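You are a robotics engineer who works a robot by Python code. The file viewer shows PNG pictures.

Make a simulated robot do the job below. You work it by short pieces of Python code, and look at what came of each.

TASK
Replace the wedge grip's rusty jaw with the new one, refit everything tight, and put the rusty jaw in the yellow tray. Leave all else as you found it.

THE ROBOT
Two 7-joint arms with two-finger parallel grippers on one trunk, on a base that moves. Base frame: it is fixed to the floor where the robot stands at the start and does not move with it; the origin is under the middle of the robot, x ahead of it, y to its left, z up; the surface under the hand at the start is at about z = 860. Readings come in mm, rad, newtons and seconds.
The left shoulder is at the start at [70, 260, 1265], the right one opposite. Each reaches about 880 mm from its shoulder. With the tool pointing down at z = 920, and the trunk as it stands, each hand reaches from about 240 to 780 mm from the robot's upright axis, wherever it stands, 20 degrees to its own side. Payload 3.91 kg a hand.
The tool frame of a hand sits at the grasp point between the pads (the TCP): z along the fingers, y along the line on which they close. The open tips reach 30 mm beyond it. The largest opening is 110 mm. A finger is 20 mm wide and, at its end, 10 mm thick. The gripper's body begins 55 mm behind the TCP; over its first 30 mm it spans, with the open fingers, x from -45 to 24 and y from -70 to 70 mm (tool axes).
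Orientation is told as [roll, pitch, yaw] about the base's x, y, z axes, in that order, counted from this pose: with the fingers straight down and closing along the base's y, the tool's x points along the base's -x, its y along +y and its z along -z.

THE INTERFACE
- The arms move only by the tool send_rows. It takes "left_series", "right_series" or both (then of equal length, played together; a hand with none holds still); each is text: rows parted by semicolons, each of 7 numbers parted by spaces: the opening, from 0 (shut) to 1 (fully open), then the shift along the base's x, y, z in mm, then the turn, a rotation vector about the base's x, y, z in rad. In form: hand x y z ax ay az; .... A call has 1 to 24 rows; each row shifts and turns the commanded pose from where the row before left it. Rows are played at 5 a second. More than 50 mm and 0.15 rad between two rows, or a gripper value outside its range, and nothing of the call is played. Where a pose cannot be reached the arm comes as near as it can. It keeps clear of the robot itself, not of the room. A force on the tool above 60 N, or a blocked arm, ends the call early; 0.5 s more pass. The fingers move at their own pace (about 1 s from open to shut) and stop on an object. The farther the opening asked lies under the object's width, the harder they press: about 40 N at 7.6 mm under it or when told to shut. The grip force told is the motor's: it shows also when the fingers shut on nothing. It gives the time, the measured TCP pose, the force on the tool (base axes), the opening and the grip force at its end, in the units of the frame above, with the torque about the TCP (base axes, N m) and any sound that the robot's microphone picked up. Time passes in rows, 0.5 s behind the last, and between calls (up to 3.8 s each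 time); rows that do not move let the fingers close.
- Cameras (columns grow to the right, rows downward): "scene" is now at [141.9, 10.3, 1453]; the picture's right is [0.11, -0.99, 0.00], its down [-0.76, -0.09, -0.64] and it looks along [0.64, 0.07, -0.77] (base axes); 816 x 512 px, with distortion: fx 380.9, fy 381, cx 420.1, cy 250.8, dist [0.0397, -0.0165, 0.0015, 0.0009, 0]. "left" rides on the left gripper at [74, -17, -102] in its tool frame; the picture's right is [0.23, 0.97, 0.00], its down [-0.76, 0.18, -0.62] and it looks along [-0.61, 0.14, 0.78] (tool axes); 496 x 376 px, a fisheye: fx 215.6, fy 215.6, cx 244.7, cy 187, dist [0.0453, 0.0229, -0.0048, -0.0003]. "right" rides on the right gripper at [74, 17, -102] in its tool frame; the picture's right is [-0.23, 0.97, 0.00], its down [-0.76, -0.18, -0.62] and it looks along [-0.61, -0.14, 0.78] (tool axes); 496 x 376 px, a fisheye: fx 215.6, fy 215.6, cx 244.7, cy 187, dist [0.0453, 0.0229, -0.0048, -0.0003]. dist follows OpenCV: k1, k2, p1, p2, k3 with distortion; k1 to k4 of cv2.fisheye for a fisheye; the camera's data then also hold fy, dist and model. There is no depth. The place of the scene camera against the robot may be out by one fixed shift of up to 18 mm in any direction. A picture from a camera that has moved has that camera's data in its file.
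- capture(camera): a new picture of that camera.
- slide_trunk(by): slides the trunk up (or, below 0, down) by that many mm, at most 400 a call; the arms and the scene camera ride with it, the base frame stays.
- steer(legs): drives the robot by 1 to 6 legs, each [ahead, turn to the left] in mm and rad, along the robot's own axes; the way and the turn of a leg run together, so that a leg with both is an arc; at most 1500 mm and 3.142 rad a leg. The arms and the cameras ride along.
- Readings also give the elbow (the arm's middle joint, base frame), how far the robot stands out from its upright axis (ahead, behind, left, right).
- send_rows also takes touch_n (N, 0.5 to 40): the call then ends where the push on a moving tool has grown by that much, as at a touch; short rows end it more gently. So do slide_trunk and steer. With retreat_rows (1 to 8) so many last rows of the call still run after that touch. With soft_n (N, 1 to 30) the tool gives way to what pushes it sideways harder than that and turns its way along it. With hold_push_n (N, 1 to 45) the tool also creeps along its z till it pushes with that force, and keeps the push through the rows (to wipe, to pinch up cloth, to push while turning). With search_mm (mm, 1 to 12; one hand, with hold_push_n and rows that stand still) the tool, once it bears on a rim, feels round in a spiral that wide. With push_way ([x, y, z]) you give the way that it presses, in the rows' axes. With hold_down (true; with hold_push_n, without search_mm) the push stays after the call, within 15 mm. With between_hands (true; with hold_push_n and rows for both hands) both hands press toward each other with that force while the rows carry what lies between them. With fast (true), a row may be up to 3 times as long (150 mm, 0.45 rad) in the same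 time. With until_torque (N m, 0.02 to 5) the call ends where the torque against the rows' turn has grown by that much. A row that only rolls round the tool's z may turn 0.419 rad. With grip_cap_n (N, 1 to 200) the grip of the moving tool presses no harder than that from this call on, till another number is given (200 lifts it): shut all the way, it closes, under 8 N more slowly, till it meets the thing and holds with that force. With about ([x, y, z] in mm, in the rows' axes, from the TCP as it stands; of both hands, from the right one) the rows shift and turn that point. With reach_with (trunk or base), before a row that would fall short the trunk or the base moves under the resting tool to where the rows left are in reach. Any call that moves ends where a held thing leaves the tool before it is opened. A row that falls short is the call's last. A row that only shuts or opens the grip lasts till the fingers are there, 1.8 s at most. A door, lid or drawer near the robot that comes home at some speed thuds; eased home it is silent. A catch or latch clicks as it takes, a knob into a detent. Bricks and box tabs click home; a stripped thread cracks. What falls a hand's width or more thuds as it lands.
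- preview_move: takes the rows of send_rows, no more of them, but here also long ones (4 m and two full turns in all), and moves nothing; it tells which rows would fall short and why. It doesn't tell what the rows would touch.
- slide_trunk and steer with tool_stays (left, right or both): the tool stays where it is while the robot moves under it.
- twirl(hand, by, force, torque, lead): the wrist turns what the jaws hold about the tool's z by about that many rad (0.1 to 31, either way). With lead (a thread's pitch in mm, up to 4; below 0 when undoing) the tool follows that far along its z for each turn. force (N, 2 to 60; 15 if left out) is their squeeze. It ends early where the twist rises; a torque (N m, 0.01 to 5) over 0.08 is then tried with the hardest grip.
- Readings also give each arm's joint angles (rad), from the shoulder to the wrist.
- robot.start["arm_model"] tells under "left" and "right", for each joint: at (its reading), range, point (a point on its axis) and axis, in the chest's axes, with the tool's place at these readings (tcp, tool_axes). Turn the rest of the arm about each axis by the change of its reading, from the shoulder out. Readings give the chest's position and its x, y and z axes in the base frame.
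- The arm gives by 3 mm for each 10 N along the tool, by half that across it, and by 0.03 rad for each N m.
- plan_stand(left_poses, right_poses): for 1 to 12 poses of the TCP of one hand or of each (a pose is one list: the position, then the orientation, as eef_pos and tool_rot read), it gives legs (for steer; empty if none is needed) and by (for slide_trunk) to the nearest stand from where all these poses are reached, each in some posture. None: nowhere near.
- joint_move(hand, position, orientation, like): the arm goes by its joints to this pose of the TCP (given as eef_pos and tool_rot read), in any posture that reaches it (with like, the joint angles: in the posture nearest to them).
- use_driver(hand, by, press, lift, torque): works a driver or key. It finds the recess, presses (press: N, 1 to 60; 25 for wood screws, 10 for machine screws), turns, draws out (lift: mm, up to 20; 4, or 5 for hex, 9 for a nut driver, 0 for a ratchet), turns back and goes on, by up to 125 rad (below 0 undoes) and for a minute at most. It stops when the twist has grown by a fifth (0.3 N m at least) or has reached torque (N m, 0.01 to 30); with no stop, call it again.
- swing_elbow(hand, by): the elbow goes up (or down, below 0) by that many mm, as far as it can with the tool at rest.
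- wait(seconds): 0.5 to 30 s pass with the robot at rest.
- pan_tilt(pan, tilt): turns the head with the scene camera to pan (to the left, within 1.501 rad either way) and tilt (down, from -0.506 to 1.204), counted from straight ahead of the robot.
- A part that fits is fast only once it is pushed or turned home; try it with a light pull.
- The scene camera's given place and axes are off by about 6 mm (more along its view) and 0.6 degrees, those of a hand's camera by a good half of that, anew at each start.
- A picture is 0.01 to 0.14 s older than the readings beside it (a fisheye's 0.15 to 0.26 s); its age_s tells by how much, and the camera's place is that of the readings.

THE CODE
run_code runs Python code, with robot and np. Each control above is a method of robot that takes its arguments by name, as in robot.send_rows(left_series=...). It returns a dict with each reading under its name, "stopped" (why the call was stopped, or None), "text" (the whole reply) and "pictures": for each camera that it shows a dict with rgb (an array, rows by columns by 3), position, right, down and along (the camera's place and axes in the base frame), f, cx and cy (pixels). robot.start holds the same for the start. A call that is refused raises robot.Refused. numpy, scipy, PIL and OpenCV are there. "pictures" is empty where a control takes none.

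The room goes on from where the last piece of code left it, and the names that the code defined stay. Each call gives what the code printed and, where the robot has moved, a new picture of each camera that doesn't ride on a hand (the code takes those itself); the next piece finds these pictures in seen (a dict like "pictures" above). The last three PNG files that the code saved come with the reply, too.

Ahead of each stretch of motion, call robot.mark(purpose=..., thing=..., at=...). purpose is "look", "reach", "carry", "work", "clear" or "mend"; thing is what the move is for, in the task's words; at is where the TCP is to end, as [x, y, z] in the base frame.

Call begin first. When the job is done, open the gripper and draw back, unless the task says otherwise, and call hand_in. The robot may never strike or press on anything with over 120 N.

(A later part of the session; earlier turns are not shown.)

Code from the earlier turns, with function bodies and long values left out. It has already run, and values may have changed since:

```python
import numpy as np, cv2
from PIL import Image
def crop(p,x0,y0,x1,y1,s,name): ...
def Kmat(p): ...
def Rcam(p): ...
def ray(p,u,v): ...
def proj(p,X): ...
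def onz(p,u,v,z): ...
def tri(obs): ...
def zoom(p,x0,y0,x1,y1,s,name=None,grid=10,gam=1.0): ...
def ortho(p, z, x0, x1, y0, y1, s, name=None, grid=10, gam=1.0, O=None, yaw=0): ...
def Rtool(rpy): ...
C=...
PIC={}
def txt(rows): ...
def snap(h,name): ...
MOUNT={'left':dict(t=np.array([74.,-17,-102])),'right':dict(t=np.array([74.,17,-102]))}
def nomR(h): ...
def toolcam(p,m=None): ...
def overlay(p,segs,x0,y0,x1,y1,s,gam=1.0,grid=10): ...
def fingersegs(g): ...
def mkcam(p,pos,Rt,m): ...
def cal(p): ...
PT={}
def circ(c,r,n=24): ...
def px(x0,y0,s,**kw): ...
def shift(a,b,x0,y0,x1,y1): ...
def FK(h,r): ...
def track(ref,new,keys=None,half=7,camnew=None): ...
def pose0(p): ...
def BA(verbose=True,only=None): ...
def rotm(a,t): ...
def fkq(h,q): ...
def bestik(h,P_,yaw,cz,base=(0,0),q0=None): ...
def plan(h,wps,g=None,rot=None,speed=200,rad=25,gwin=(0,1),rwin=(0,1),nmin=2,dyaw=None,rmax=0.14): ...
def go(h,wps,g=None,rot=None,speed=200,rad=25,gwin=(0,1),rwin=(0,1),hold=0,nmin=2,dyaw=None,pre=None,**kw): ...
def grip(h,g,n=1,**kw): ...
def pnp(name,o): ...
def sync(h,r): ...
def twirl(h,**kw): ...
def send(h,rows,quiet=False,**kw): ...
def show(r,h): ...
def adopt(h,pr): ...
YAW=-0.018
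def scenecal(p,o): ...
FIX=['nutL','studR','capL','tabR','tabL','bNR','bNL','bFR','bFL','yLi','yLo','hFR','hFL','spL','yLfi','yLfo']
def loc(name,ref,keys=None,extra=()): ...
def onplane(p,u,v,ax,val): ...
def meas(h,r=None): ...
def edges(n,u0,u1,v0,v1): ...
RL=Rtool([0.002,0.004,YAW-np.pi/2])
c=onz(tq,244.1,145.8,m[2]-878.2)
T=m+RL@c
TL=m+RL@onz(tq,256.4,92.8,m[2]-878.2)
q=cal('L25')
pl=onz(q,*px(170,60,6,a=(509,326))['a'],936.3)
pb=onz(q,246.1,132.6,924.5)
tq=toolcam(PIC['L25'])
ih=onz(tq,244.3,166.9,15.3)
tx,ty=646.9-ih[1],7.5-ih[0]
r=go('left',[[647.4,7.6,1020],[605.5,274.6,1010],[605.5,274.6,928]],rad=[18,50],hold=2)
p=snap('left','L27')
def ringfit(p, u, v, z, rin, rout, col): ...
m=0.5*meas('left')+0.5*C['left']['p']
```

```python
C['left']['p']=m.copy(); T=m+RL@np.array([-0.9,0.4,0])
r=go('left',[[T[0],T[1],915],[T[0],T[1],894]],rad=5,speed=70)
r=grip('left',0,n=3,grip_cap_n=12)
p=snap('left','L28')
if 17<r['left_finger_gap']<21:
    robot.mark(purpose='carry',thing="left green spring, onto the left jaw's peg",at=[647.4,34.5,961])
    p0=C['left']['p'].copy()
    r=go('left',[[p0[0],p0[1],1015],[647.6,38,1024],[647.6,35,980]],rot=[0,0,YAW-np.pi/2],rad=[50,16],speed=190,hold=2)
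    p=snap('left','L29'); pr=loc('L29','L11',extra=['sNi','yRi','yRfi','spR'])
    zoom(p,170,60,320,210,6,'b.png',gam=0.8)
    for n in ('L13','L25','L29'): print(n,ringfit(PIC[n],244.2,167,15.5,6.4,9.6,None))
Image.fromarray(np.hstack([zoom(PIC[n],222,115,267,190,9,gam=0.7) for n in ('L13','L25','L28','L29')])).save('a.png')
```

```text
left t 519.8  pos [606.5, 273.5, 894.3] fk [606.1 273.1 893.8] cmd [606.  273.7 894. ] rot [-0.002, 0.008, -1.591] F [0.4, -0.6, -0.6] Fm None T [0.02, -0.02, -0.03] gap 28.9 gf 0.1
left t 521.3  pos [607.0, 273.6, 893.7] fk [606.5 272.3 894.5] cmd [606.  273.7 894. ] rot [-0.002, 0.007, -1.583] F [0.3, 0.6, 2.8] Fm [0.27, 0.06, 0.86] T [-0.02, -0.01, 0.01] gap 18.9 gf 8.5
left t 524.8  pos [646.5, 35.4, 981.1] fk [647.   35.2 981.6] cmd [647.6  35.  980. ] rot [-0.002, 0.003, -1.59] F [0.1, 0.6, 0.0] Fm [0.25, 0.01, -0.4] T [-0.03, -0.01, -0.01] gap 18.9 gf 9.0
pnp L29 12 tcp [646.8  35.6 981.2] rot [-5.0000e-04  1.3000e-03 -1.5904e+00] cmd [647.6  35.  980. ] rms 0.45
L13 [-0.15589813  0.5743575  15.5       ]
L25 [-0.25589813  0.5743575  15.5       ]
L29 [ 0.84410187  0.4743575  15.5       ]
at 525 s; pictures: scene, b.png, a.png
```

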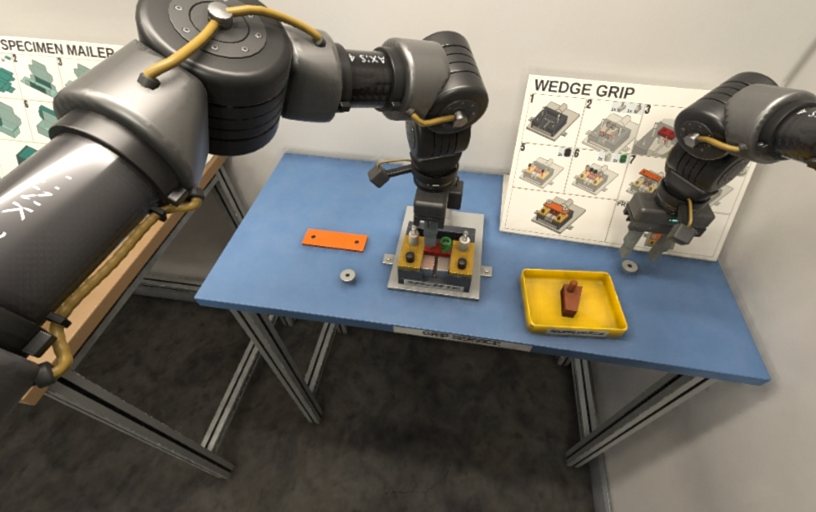

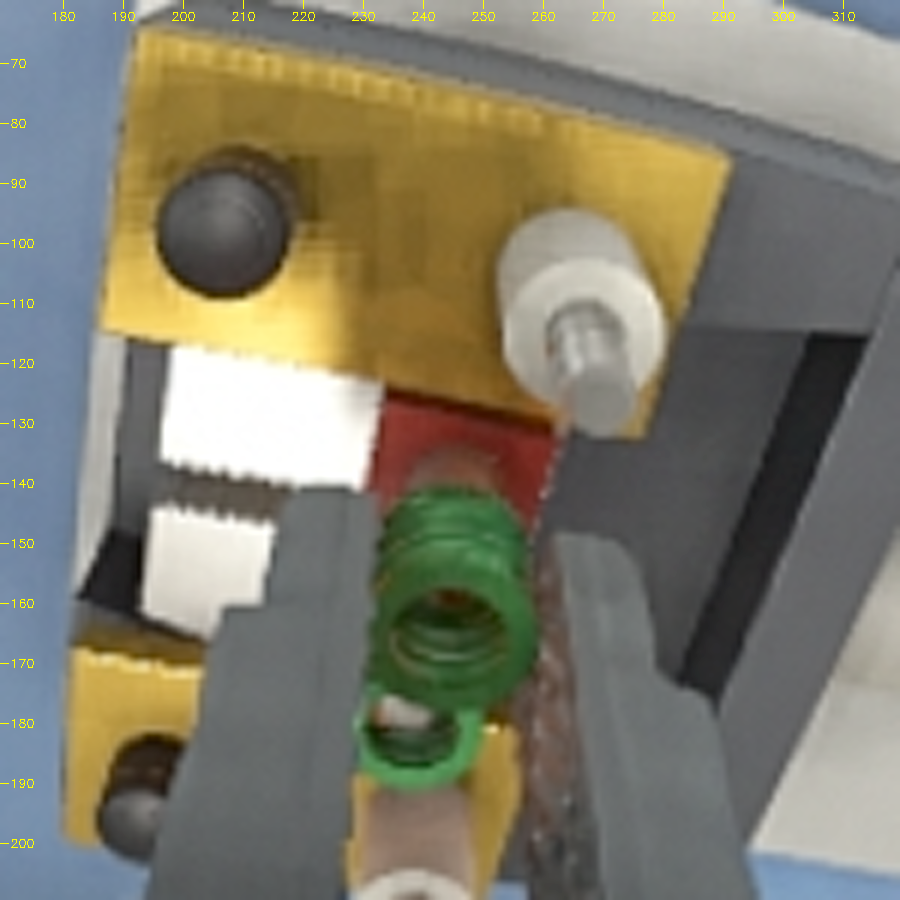

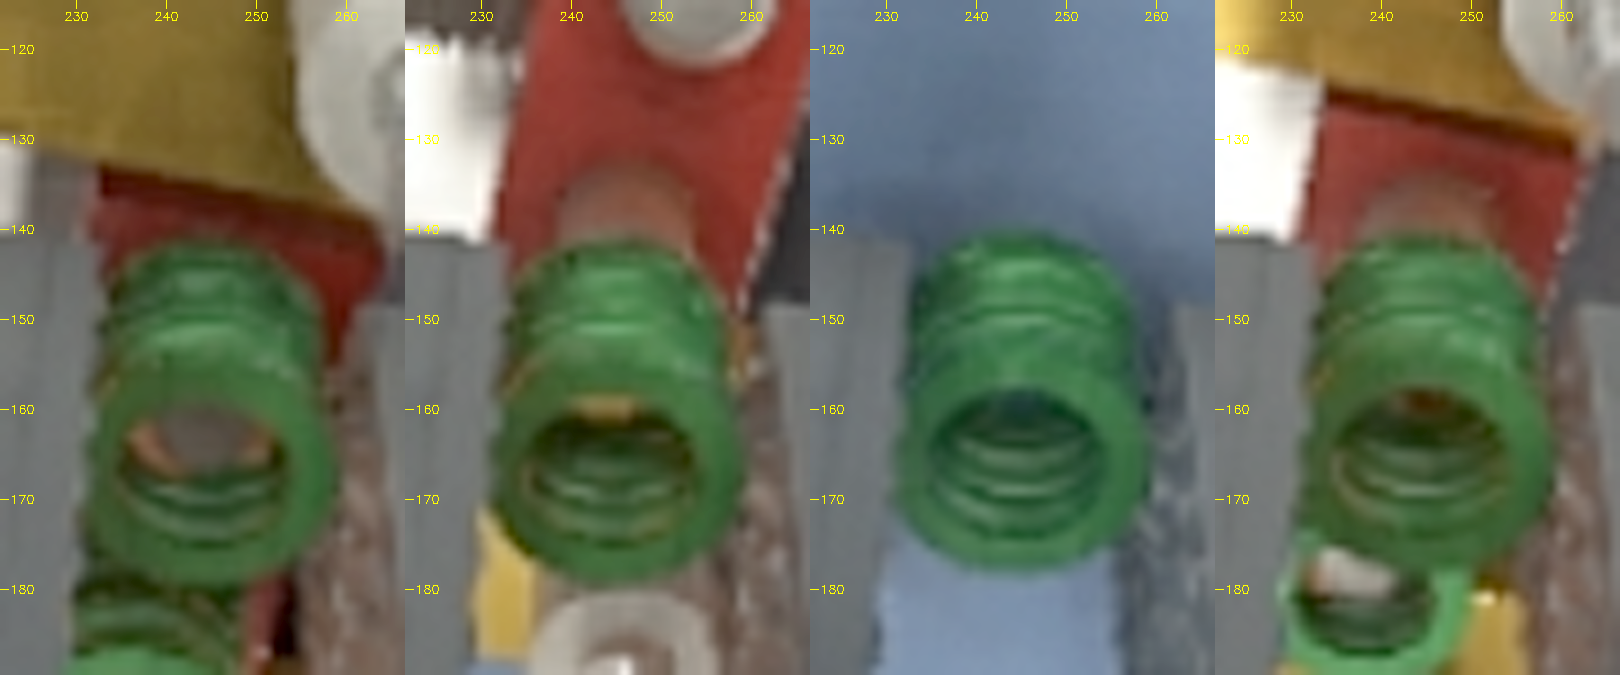

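```python
adopt('left',PIC['L29']['pr'])
r=go('left',[[647.1,33.7,977],[647.1,33.7,956]],rot=[0,0,YAW-np.pi/2],rwin=(0,0.25),rad=1.5,speed=22,touch_n=3)
p=snap('left','L30'); pr=loc('L30','L11',extra=['sNi','yRi','yRfi','spR'])
Image.fromarray(np.hstack([zoom(PIC[n],190,100,300,220,6,gam=0.8) for n in ('L13','L30')])).save('a.png')
```

```text
left t 526.4 STOP stopped in row 5 (left hand): the force on the tool changed by as much as was asked; the c pos [647.6, 33.3, 973.4] fk [648.4  33.8 974.3] cmd [647.1  33.7 973.9] rot [-0.002, 0.003, -1.59] F [0.5, -0.3, 0.5] Fm None T [0.03, 0.0, 0.04] gap 18.9 gf 8.1
pnp L30 9 tcp [648.3  33.6 973.5] rot [-6.0000e-04  7.0000e-04 -1.5906e+00] cmd [647.1  33.7 973.9] rms 0.66
at 526 s; pictures: scene, a.png
```

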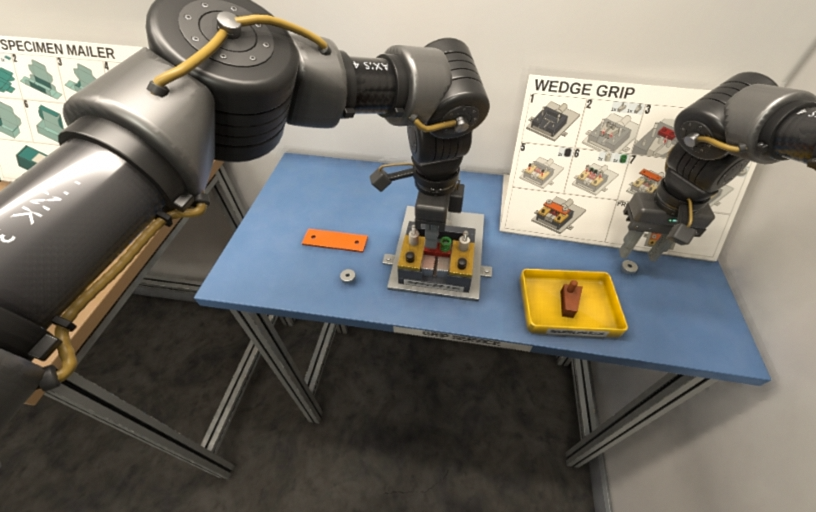

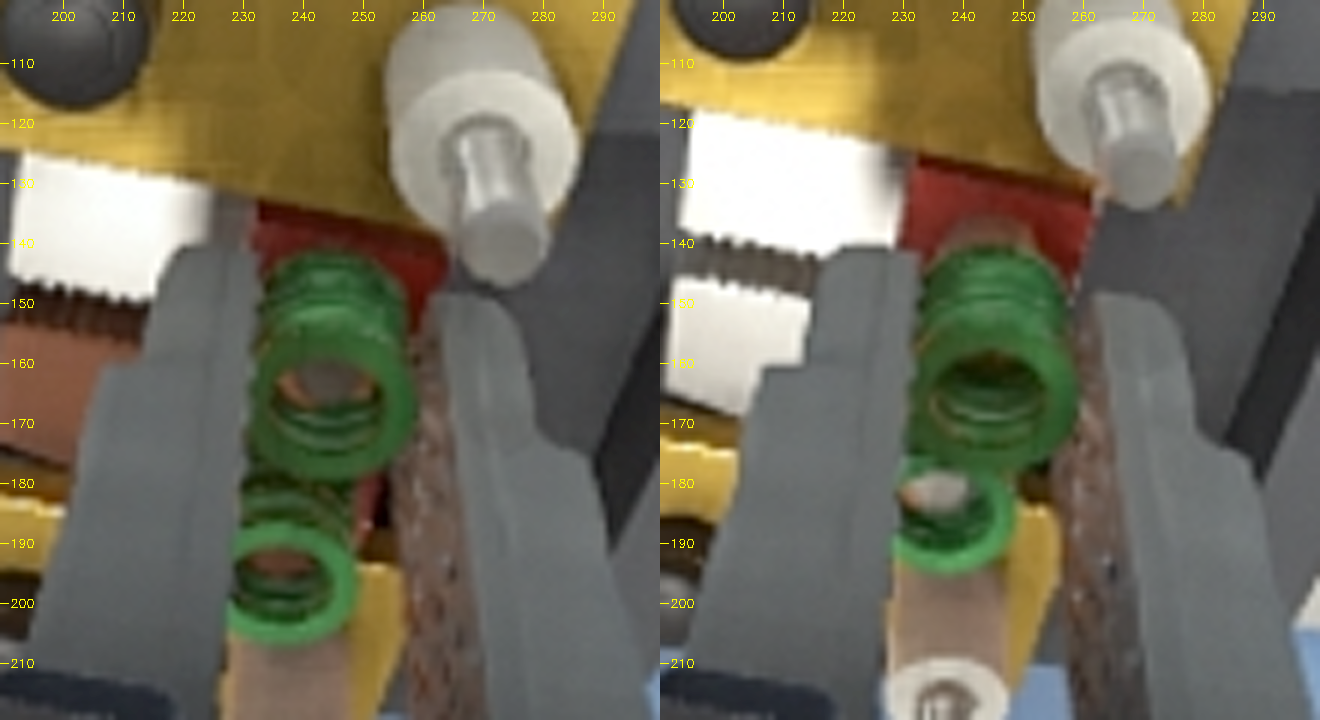

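```python
r=send('left',[np.r_[0,-0.5,0,0.7,0,0,0],np.r_[0,-0.6,0,0.2,0,0,0]],quiet=True)
r=go('left',[[C['left']['p'][0],C['left']['p'][1],956]],speed=22,touch_n=3)
p=snap('left','L31'); pr=loc('L31','L11',extra=['sNi','yRi','yRfi','spR'])
Image.fromarray(np.hstack([zoom(PIC[n],190,100,300,220,6,gam=0.8) for n in ('L13','L31')])).save('a.png')
```

```text
left t 528.7 STOP stopped in row 7 (left hand): the force on the tool changed by as much as was asked; the c pos [646.6, 32.7, 960.8] fk [647.1  34.4 961.6] cmd [646.   33.7 961.2] rot [0.0, 0.003, -1.59] F [0.1, -0.1, 0.3] Fm None T [0.0, 0.0, 0.0] gap 18.9 gf 8.5
pnp L31 7 tcp [646.8  33.9 961.1] rot [ 2.0000e-04  1.3000e-03 -1.5907e+00] cmd [646.   33.7 961.2] rms 0.5
at 529 s; pictures: scene, a.png
```

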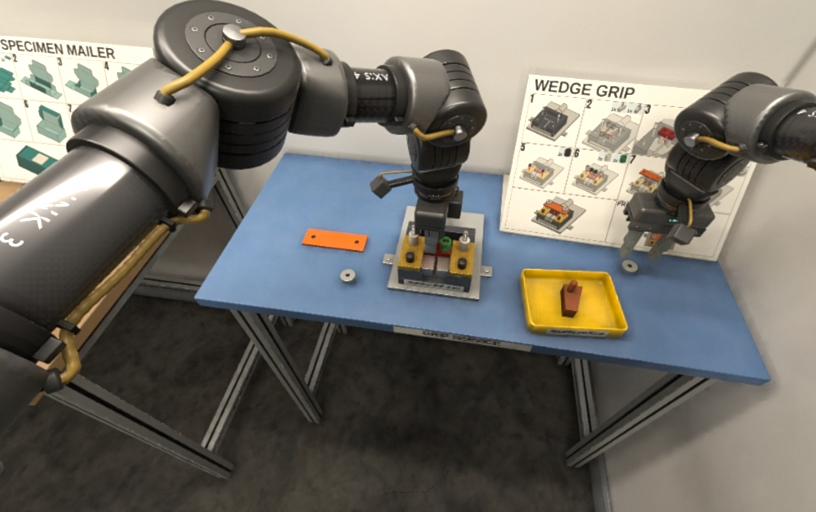

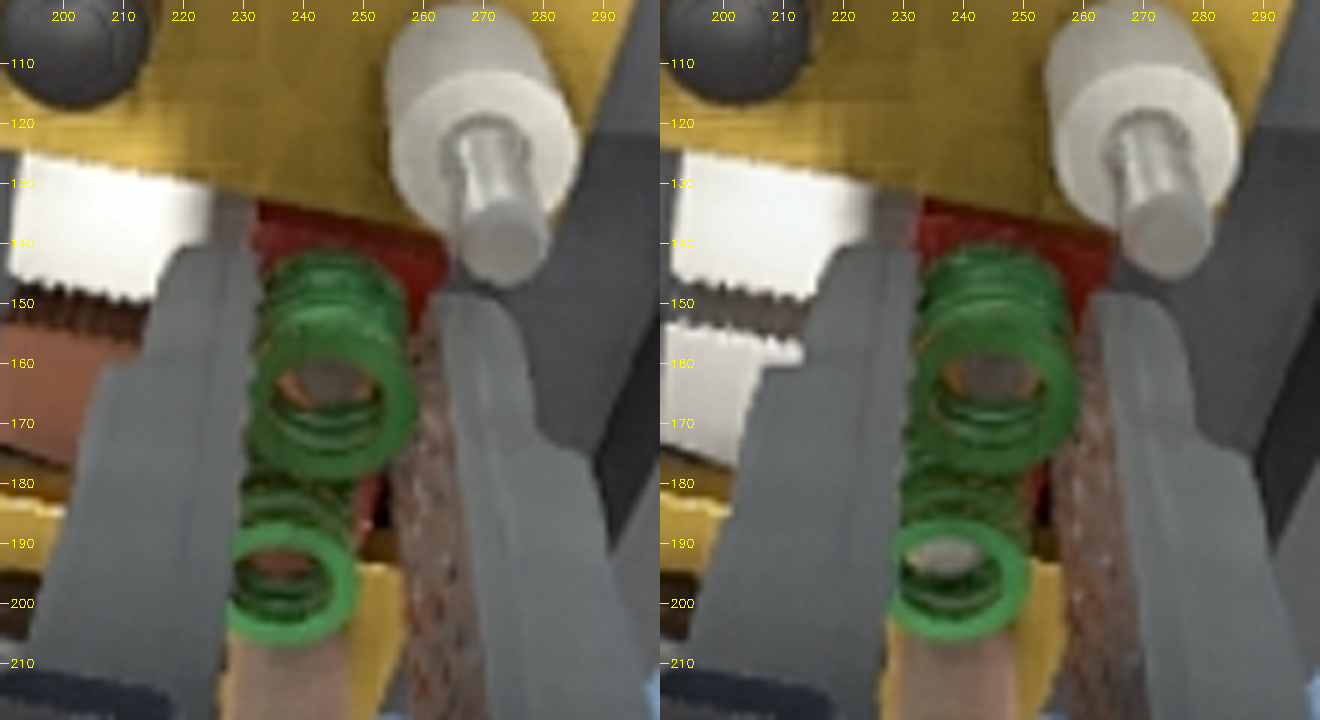

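```python
C['left']['p']=np.array([646.8,33.8,961.1])
robot.mark(purpose='clear',thing='left green spring',at=[647,34,1015])
grip('left',29,quiet=True)
robot.mark(purpose='reach',thing='orange bar',at=[690.3,235.7,891])
r=go('left',[[646.8,33.8,1020],[690.3,235.7,1005],[690.3,235.7,912]],g=54,gwin=(0.3,0.8),rot=[-0.002,-0.002,-1.591],rad=[18,50],hold=2)
p=snap('left','L32'); zoom(p,190,40,320,230,6,'a.png',gam=0.8)
def holefit(p,u,v,z,r_,w=1.5):
    tq=toolcam(p); c0=onz(tq,u,v,z); im=cv2.GaussianBlur(p['rgb'].astype(np.float32),(0,0),0.5); a=np.linspace(0,2*np.pi,48,endpoint=False); D=np.stack([np.cos(a),np.sin(a),0*a],1)
    def samp(c,r):
        uv=proj(tq,c+D*r).astype(np.float32); return cv2.remap(im,uv[:,0][None],uv[:,1][None],cv2.INTER_CUBIC)[0]
    best=None
    for rr in (r_-0.2,r_,r_+0.2):
      for dx in np.arange(-w,w+.01,0.1):
        for dy in np.arange(-w,w+.01,0.1):
            c=c0+[dx,dy,0]; s=np.sqrt(np.linalg.norm(samp(c,rr+0.4)-samp(c,rr-0.4),axis=1)).mean()
            if best is None or s>best[0]: best=(s,c,rr)
    return np.r_[best[1],best[2]]
for n in ('L9','L10'): print(n,np.round(holefit(PIC[n],262,95,25.5,4.5),2),np.round(holefit(PIC[n],231.7,206,25.5,4.5),2))
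```

```text
left t 532.5  pos [691.1, 235.4, 912.4] fk [689.2 236.5 911.9] cmd [690.3 235.7 912. ] rot [-0.002, -0.004, -1.585] F [0.7, 0.6, 0.4] Fm [0.07, 0.1, -0.21] T [0.0, 0.0, 0.0] gap 54.3 gf 0.1
L9 [46.13  0.37 25.5   4.7 ] [-45.95   0.28  25.5    4.5 ]
L10 [46.13  0.37 25.5   4.7 ] [-46.05   0.18  25.5    4.3 ]
at 533 s; pictures: scene, a.png
```

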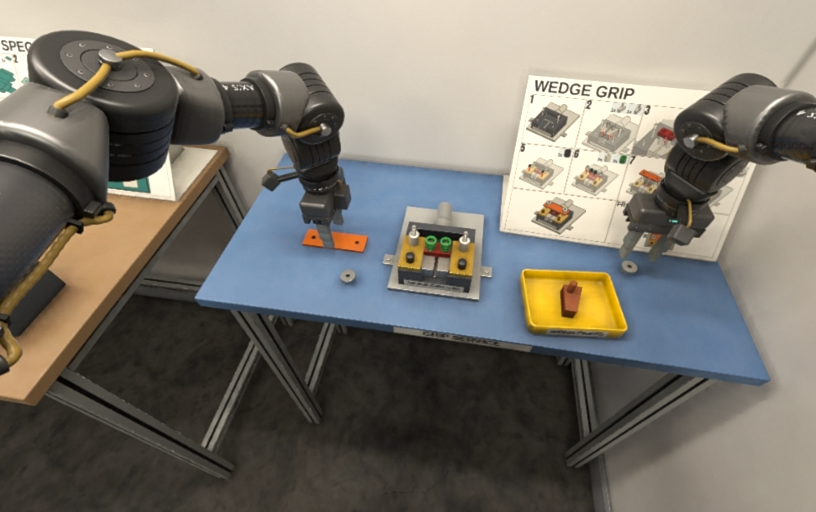

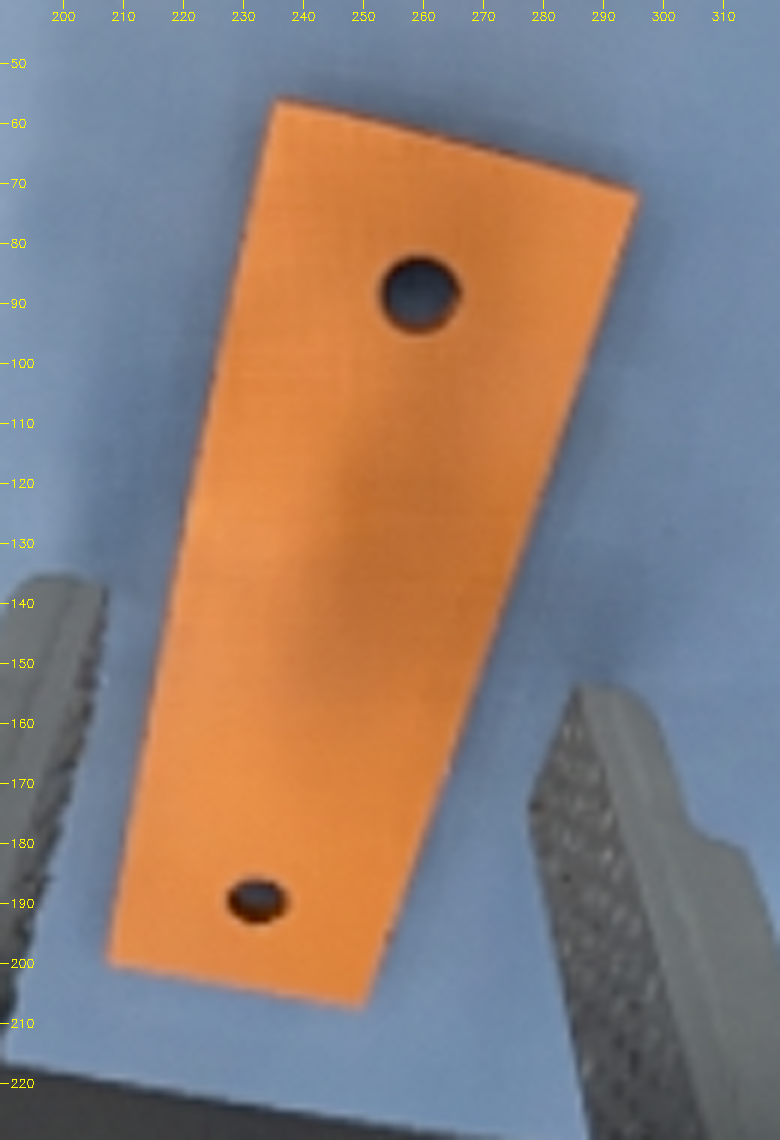

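```python
def barfit(n,uv1,uv2,z0):
    p=PIC[n]; a=holefit(p,*uv1,z0,4.6); b=holefit(p,*uv2,z0,4.4); t=MOUNT['left']['t']
    k=92.1/np.linalg.norm(a[:2]-b[:2]); A=t+(a[:3]-t)*k; B=t+(b[:3]-t)*k
    print(n,np.round(A,2),np.round(B,2)); return A,B
A,B=barfit('L32',(259.4,88.5),(232.3,189.7),47.5)
c=(A+B)/2; ang=np.arctan2(A[1]-B[1],A[0]-B[0]); print(c,ang)
p0=C['left']['p'].copy(); T=p0+Rtool([0,0,-1.59])@np.array([c[0]-0.05,c[1]-0.3,c[2]-26.0]); print(T)
r=go('left',[[T[0],T[1],903],T],rad=3,speed=45,dyaw=-(ang-0.001),g=50,touch_n=2.5)
r=grip('left',0,n=3,grip_cap_n=30)
p=snap('left','L33'); A,B=barfit('L33',(262,95),(231.7,206),25.8)
Image.fromarray(np.hstack([zoom(PIC[n],190,40,320,230,4,gam=0.8) for n in ('L10','L33')])).save('a.png')
```

```text
L32 [45.32  0.43 48.32] [-46.77  -0.22  48.32]
[-0.72526028  0.1043616  48.31660126] 0.007142660935736732
[690.08951074 234.92863941 889.68339874]
left t 534.6 STOP stopped in row 4 (left hand): the force on the tool changed by as much as was asked; the c pos [689.3, 234.2, 889.7] fk [688.6 235.1 890.5] cmd [690.1 234.9 890.1] rot [0.001, -0.003, -1.594] F [-0.5, 0.0, 0.3] Fm None T [-0.03, 0.03, 0.0] gap 51.1 gf 0.0
left t 535.5  pos [689.8, 234.1, 889.8] fk [689.3 234.8 890.7] cmd [690.1 234.9 890.1] rot [-0.001, -0.003, -1.594] F [0.1, 0.0, 0.7] Fm [0.03, 0.06, 0.52] T [-0.07, 0.02, -0.02] gap 41.1 gf 27.7
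L33 [46.33  0.13 25.94] [-45.77   0.34  25.94]
at 536 s; pictures: scene, a.png
```

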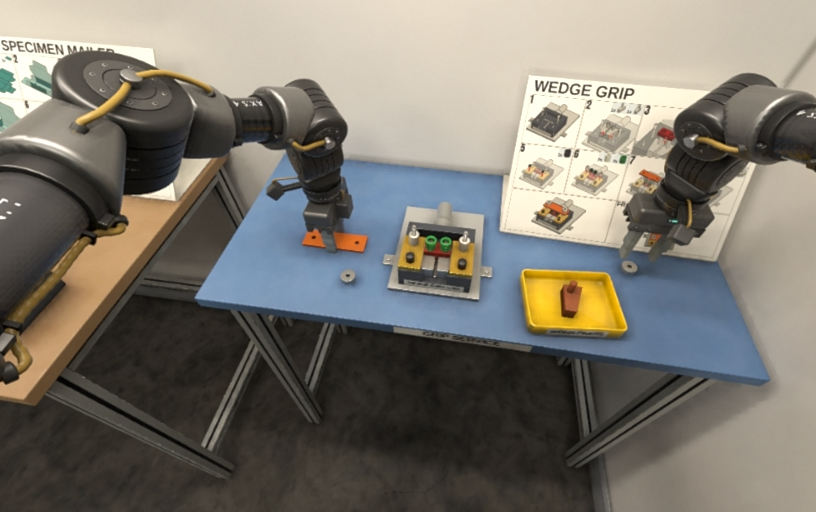

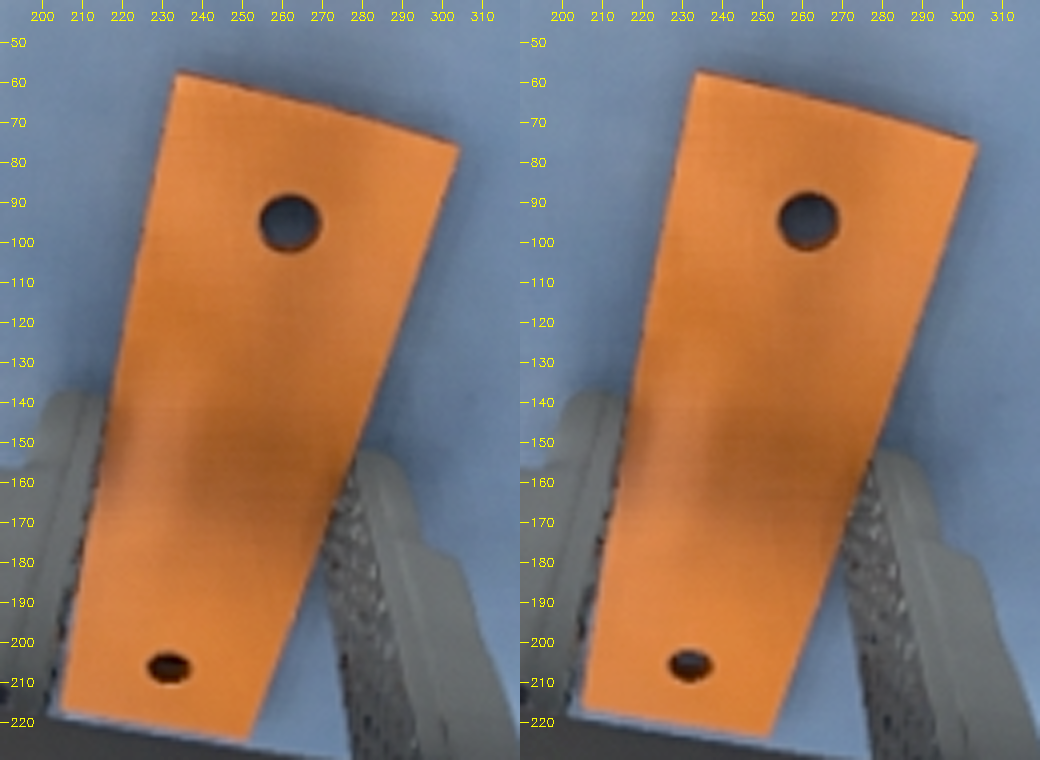

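```python
import inspect
print({k:np.round(PT[k],1).tolist() for k in ['nutL','nutR','studR']})
ims=[PIC[k]['rgb'] for k in ['L7','L8','L9','L33']]
Image.fromarray(np.vstack([np.hstack(ims[:2]),np.hstack(ims[2:])])).resize((1488,1128),Image.BICUBIC).save('a.png')
s=snap('scene','S5'); Image.fromarray(s['rgb']).resize((1632,1024),Image.BICUBIC).save('b.png')
for k in ['L7','L8','L9','L33']:
    print(k, PIC[k]['cmd'], PIC[k]['eef'], PIC[k]['rot'], PIC[k].get('pr',[None])[0])
```

```text
{'nutL': [655.6, 67.0, 966.0], 'nutR': [654.3, -25.0, 966.1], 'studR': [654.0, -24.8, 965.8]}
L7 [ 654.74178675   21.03707346 1003.        ] [ 655.2   21.3 1002. ] [-0.004  0.006 -1.581] None
L8 [655.   21.  976.3] [656.   20.4 976.8] [-0.005 -0.002 -1.592] None
L9 [ 654.8   21.  1003. ] [ 655.5   20.7 1004.5] [-0.003 -0.002 -1.592] None
L33 [690.08951074 234.92863941 890.09977015] [689.8 234.1 889.8] [-1.000e-03 -3.000e-03 -1.594e+00] None
at 536 s; pictures: a.png, b.png
```

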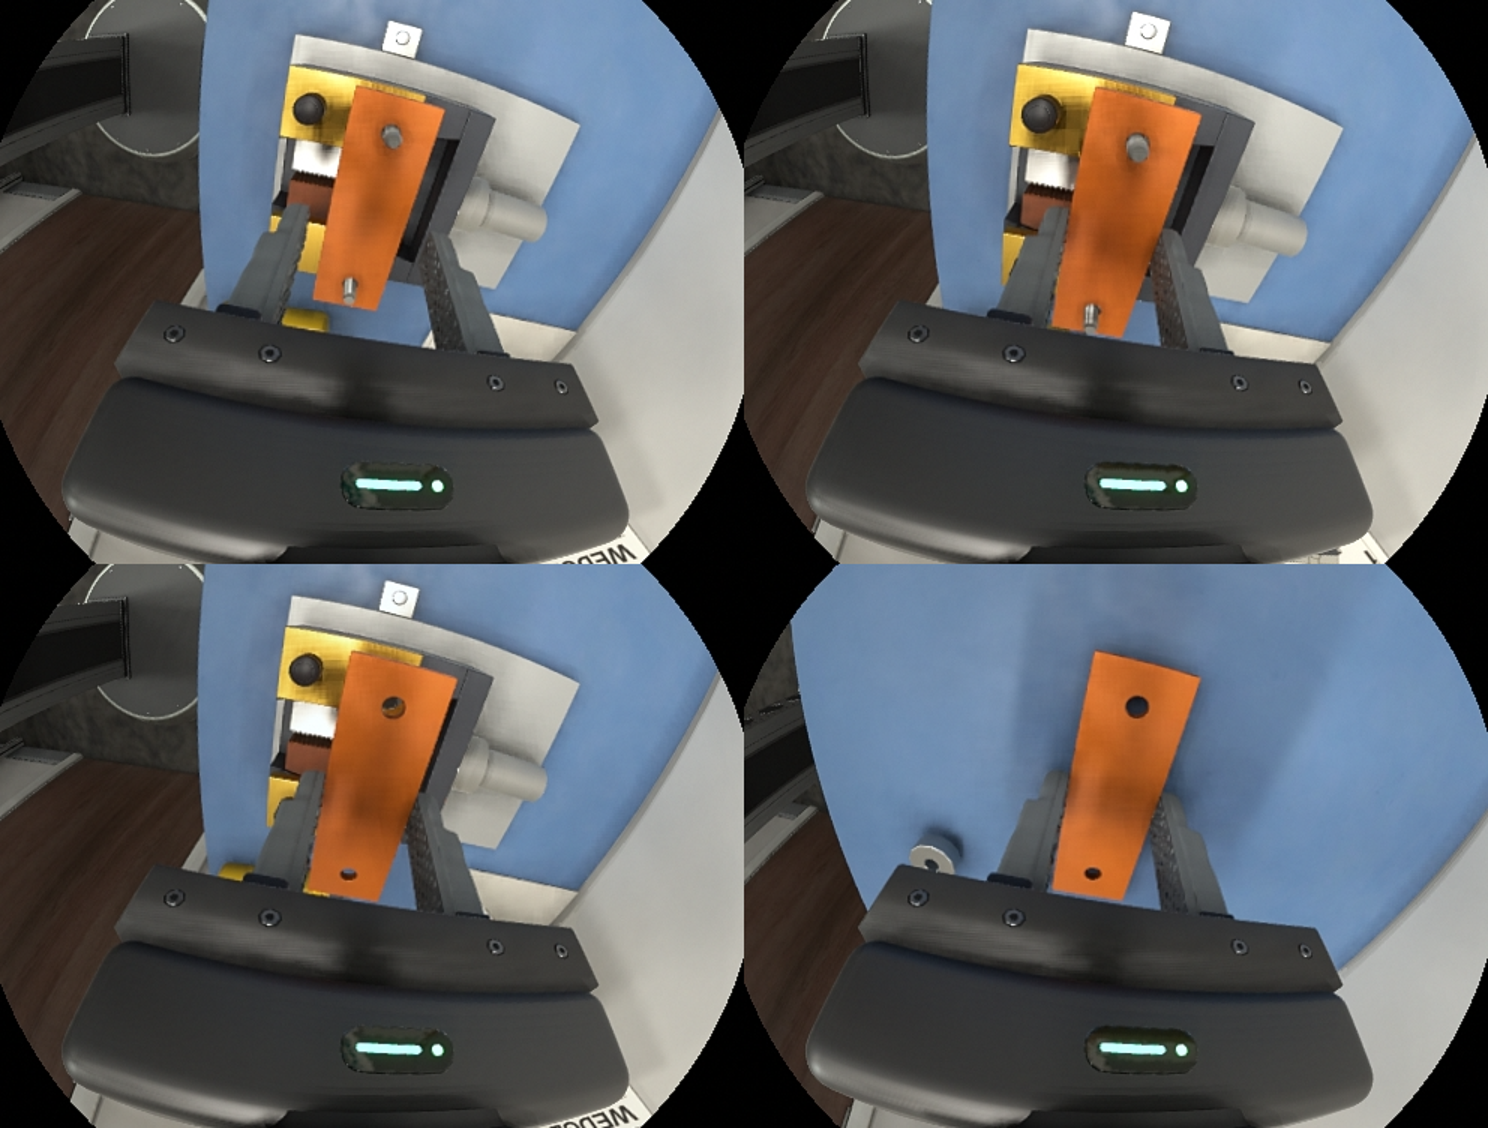

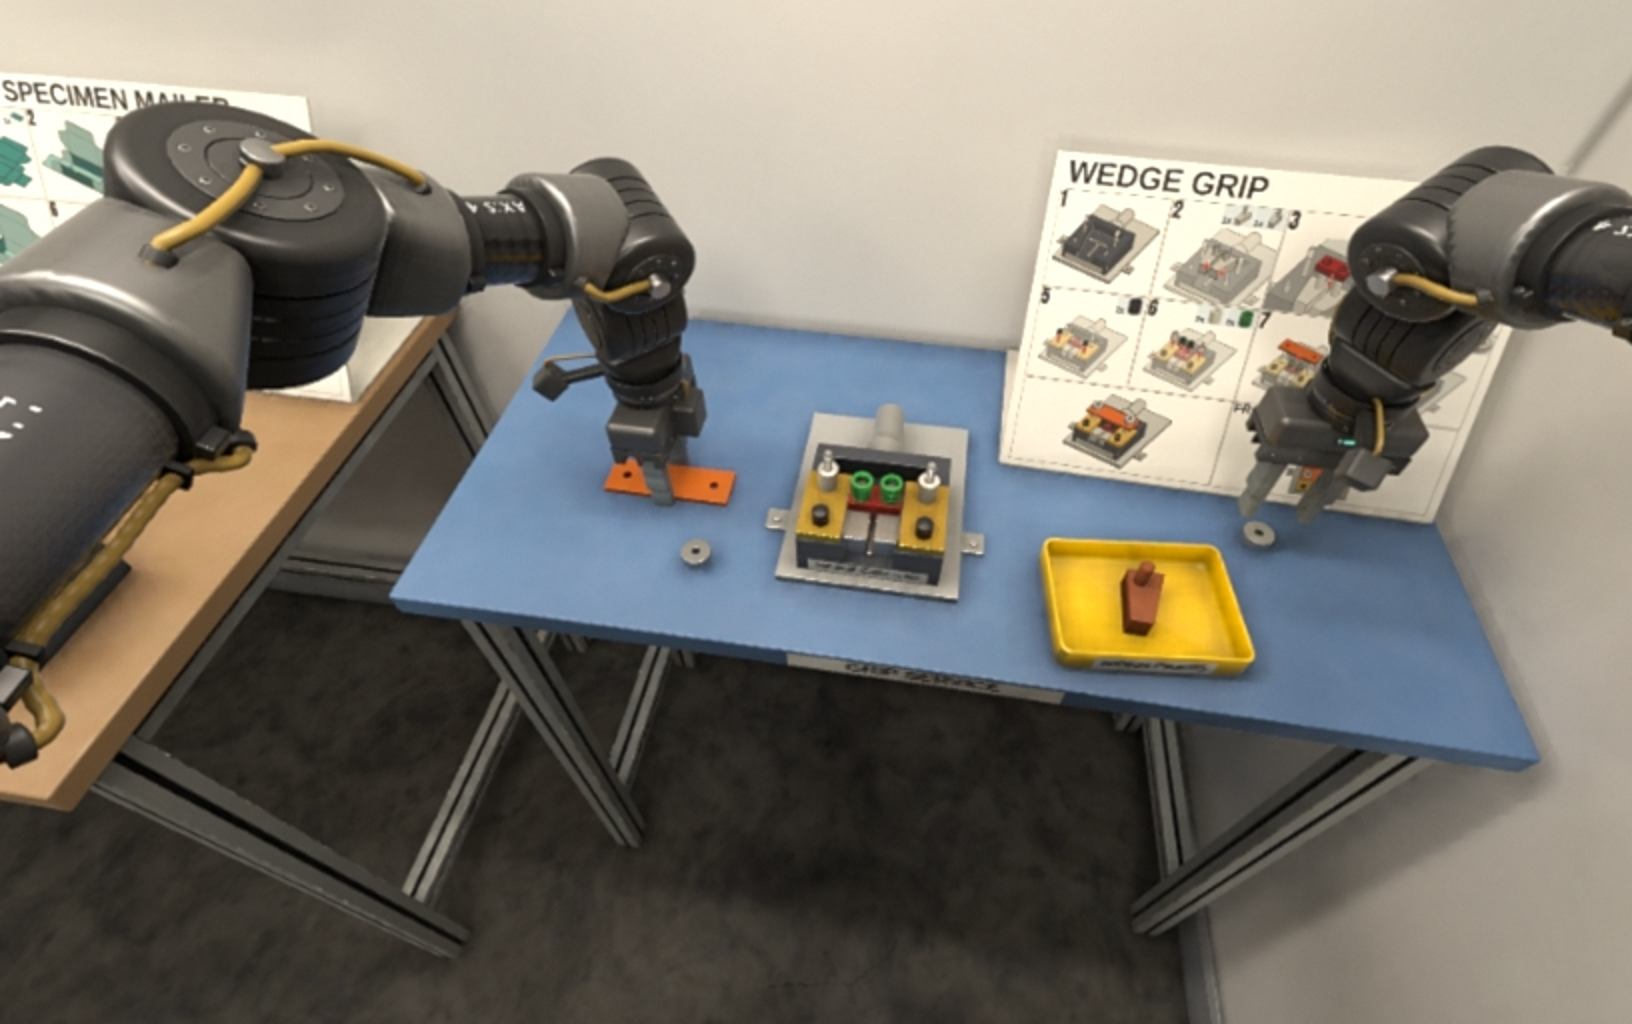

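```python
robot.mark(purpose='carry',thing='orange bar of the wedge grip',at=[655,20.4,977.5])
r=go('left',[[688,228,1012],[657,40,1012],[655.0,20.4,1002]],rot=[0,0,-1.590],rad=45,hold=2)
p=snap('left','L34')
Image.fromarray(np.hstack([PIC['L9']['rgb'],p['rgb']])).resize((1984,752),Image.BICUBIC).save('a.png')
```

```text
left t 538.6  pos [654.8, 20.7, 1001.8] fk [ 654.2   19.9 1001.7] cmd [ 655.    20.4 1002. ] rot [-0.003, 0.0, -1.585] F [0.5, -0.1, -0.4] Fm [0.17, -0.33, -0.84] T [-0.01, 0.03, 0.0] gap 41.1 gf 27.7
at 539 s; pictures: scene, a.png
```

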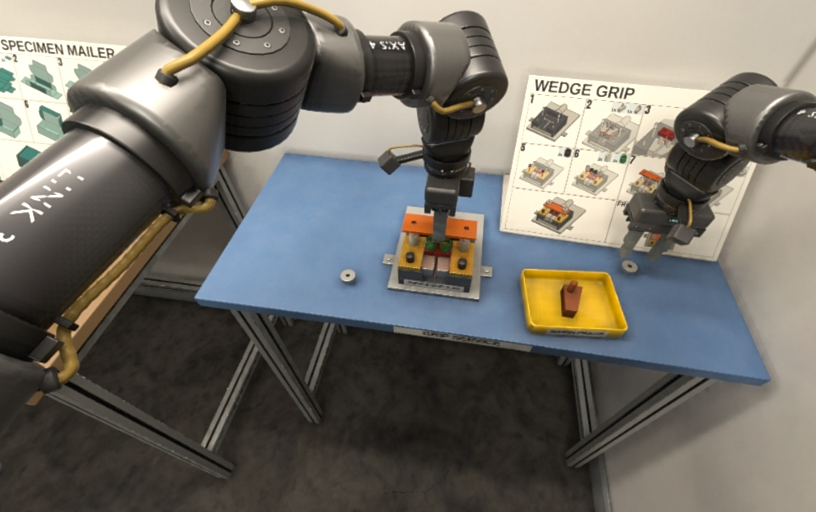

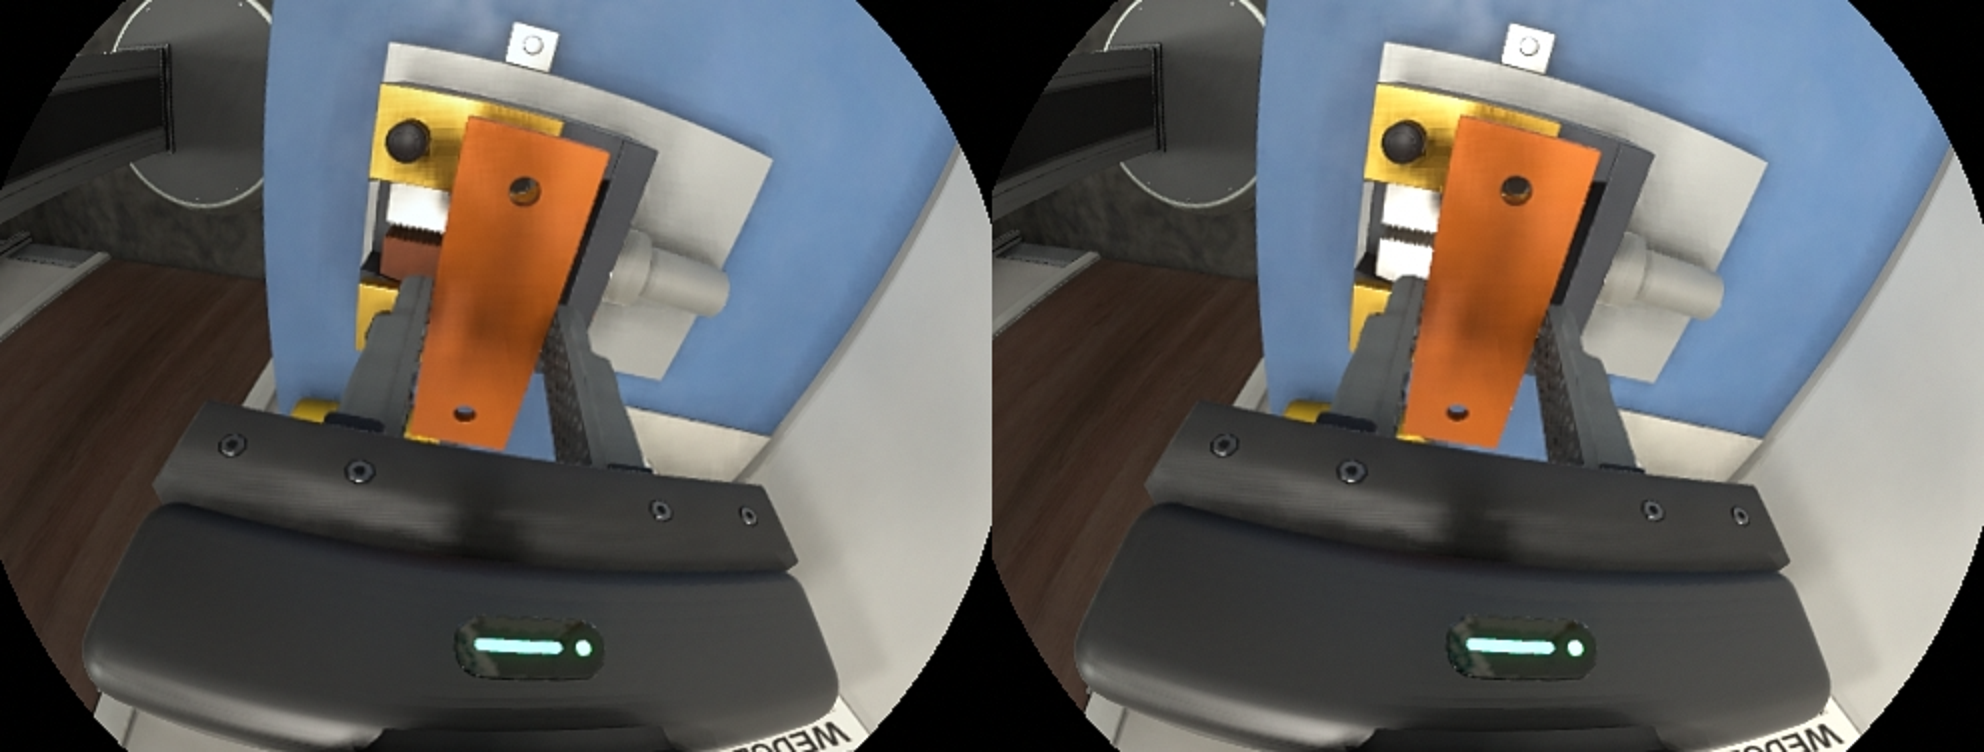

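```python
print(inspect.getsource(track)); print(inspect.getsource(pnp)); print(FIX)
keys=['capL','tabL','bNL','bFR','bFL','yLo','yLi','yRi','sNi','hFL']
for n in ['L8','L9','L34']:
    try:
        pr=loc(n,'L7',keys=keys); print(n,list(PIC[n]['o'].keys()))
    except Exception as e: print(n,e)
for n in ['L8','L9','L33','L34']:
    barfit(n,(262,95),(232,206),25.7)
```

```text
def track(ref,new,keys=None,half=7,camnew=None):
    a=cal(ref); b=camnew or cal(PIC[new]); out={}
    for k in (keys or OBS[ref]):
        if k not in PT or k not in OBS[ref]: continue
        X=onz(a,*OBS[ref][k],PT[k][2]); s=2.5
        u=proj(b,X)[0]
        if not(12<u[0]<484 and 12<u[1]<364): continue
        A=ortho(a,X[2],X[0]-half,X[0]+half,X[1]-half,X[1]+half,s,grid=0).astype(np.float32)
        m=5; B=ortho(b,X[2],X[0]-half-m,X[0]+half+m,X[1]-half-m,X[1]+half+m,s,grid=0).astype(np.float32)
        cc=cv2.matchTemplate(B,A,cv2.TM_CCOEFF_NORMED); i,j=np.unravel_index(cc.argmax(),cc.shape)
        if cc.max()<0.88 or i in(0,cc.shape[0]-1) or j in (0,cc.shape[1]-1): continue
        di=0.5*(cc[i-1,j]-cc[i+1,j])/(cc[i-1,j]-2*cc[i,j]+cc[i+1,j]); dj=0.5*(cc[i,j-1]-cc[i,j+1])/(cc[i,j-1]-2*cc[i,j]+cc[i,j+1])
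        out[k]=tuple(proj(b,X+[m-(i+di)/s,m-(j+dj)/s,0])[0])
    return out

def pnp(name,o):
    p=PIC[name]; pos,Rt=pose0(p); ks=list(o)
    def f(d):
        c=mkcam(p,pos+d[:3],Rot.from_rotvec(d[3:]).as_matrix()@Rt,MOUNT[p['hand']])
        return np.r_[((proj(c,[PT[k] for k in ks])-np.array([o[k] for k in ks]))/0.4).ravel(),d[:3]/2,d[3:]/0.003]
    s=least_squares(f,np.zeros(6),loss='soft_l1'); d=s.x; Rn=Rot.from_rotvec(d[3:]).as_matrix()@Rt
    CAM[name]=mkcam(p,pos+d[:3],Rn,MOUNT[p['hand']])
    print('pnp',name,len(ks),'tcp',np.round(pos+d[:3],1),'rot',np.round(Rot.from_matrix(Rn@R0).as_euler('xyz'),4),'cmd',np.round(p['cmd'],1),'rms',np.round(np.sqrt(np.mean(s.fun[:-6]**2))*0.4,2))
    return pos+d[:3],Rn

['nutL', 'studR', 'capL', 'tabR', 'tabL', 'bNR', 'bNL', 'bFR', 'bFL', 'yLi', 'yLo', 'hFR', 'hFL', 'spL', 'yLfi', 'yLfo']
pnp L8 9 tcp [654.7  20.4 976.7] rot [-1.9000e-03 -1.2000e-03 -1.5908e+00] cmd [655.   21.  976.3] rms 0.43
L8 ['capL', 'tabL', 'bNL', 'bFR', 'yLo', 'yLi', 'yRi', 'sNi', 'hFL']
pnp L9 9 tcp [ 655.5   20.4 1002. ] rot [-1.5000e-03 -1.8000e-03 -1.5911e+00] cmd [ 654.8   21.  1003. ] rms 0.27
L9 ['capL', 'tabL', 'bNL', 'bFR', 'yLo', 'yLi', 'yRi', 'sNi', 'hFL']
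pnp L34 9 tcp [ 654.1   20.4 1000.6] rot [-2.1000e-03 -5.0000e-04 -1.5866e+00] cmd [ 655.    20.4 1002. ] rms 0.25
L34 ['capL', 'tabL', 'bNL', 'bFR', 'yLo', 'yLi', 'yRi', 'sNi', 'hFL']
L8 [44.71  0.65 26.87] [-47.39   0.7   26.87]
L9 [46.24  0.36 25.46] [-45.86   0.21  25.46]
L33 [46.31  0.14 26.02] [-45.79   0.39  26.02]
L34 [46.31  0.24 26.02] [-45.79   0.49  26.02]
at 539 s; pictures: none, as the robot has not moved
```

```python
adopt('left',PIC['L34']['pr'])
r=go('left',[[654.8,20.55,998.3]],rot=[0,0,-1.5913],nmin=2,quiet=True)
r=go('left',[[654.8,20.55,976.3]],speed=25,touch_n=6,hold=2)
p=snap('left','L35')
Image.fromarray(np.hstack([PIC['L8']['rgb'],p['rgb']])).resize((1984,752),Image.BICUBIC).save('a.png')
pr=loc('L35','L7',keys=keys)
```

```text
left t 540.4 STOP stopped in row 4 (left hand): the force on the tool changed by as much as was asked; the c pos [656.7, 20.6, 997.9] fk [656.4  20.  998.8] cmd [654.8  20.6 998.3] rot [0.005, 0.003, -1.594] F [0.3, -0.5, -0.1] Fm None T [0.03, 0.01, 0.01] gap 41.1 gf 27.6
pnp L35 8 tcp [656.5  20.5 998.1] rot [ 3.900e-03  5.000e-04 -1.594e+00] cmd [654.8  20.6 998.3] rms 0.25
at 540 s; pictures: scene, a.png
```

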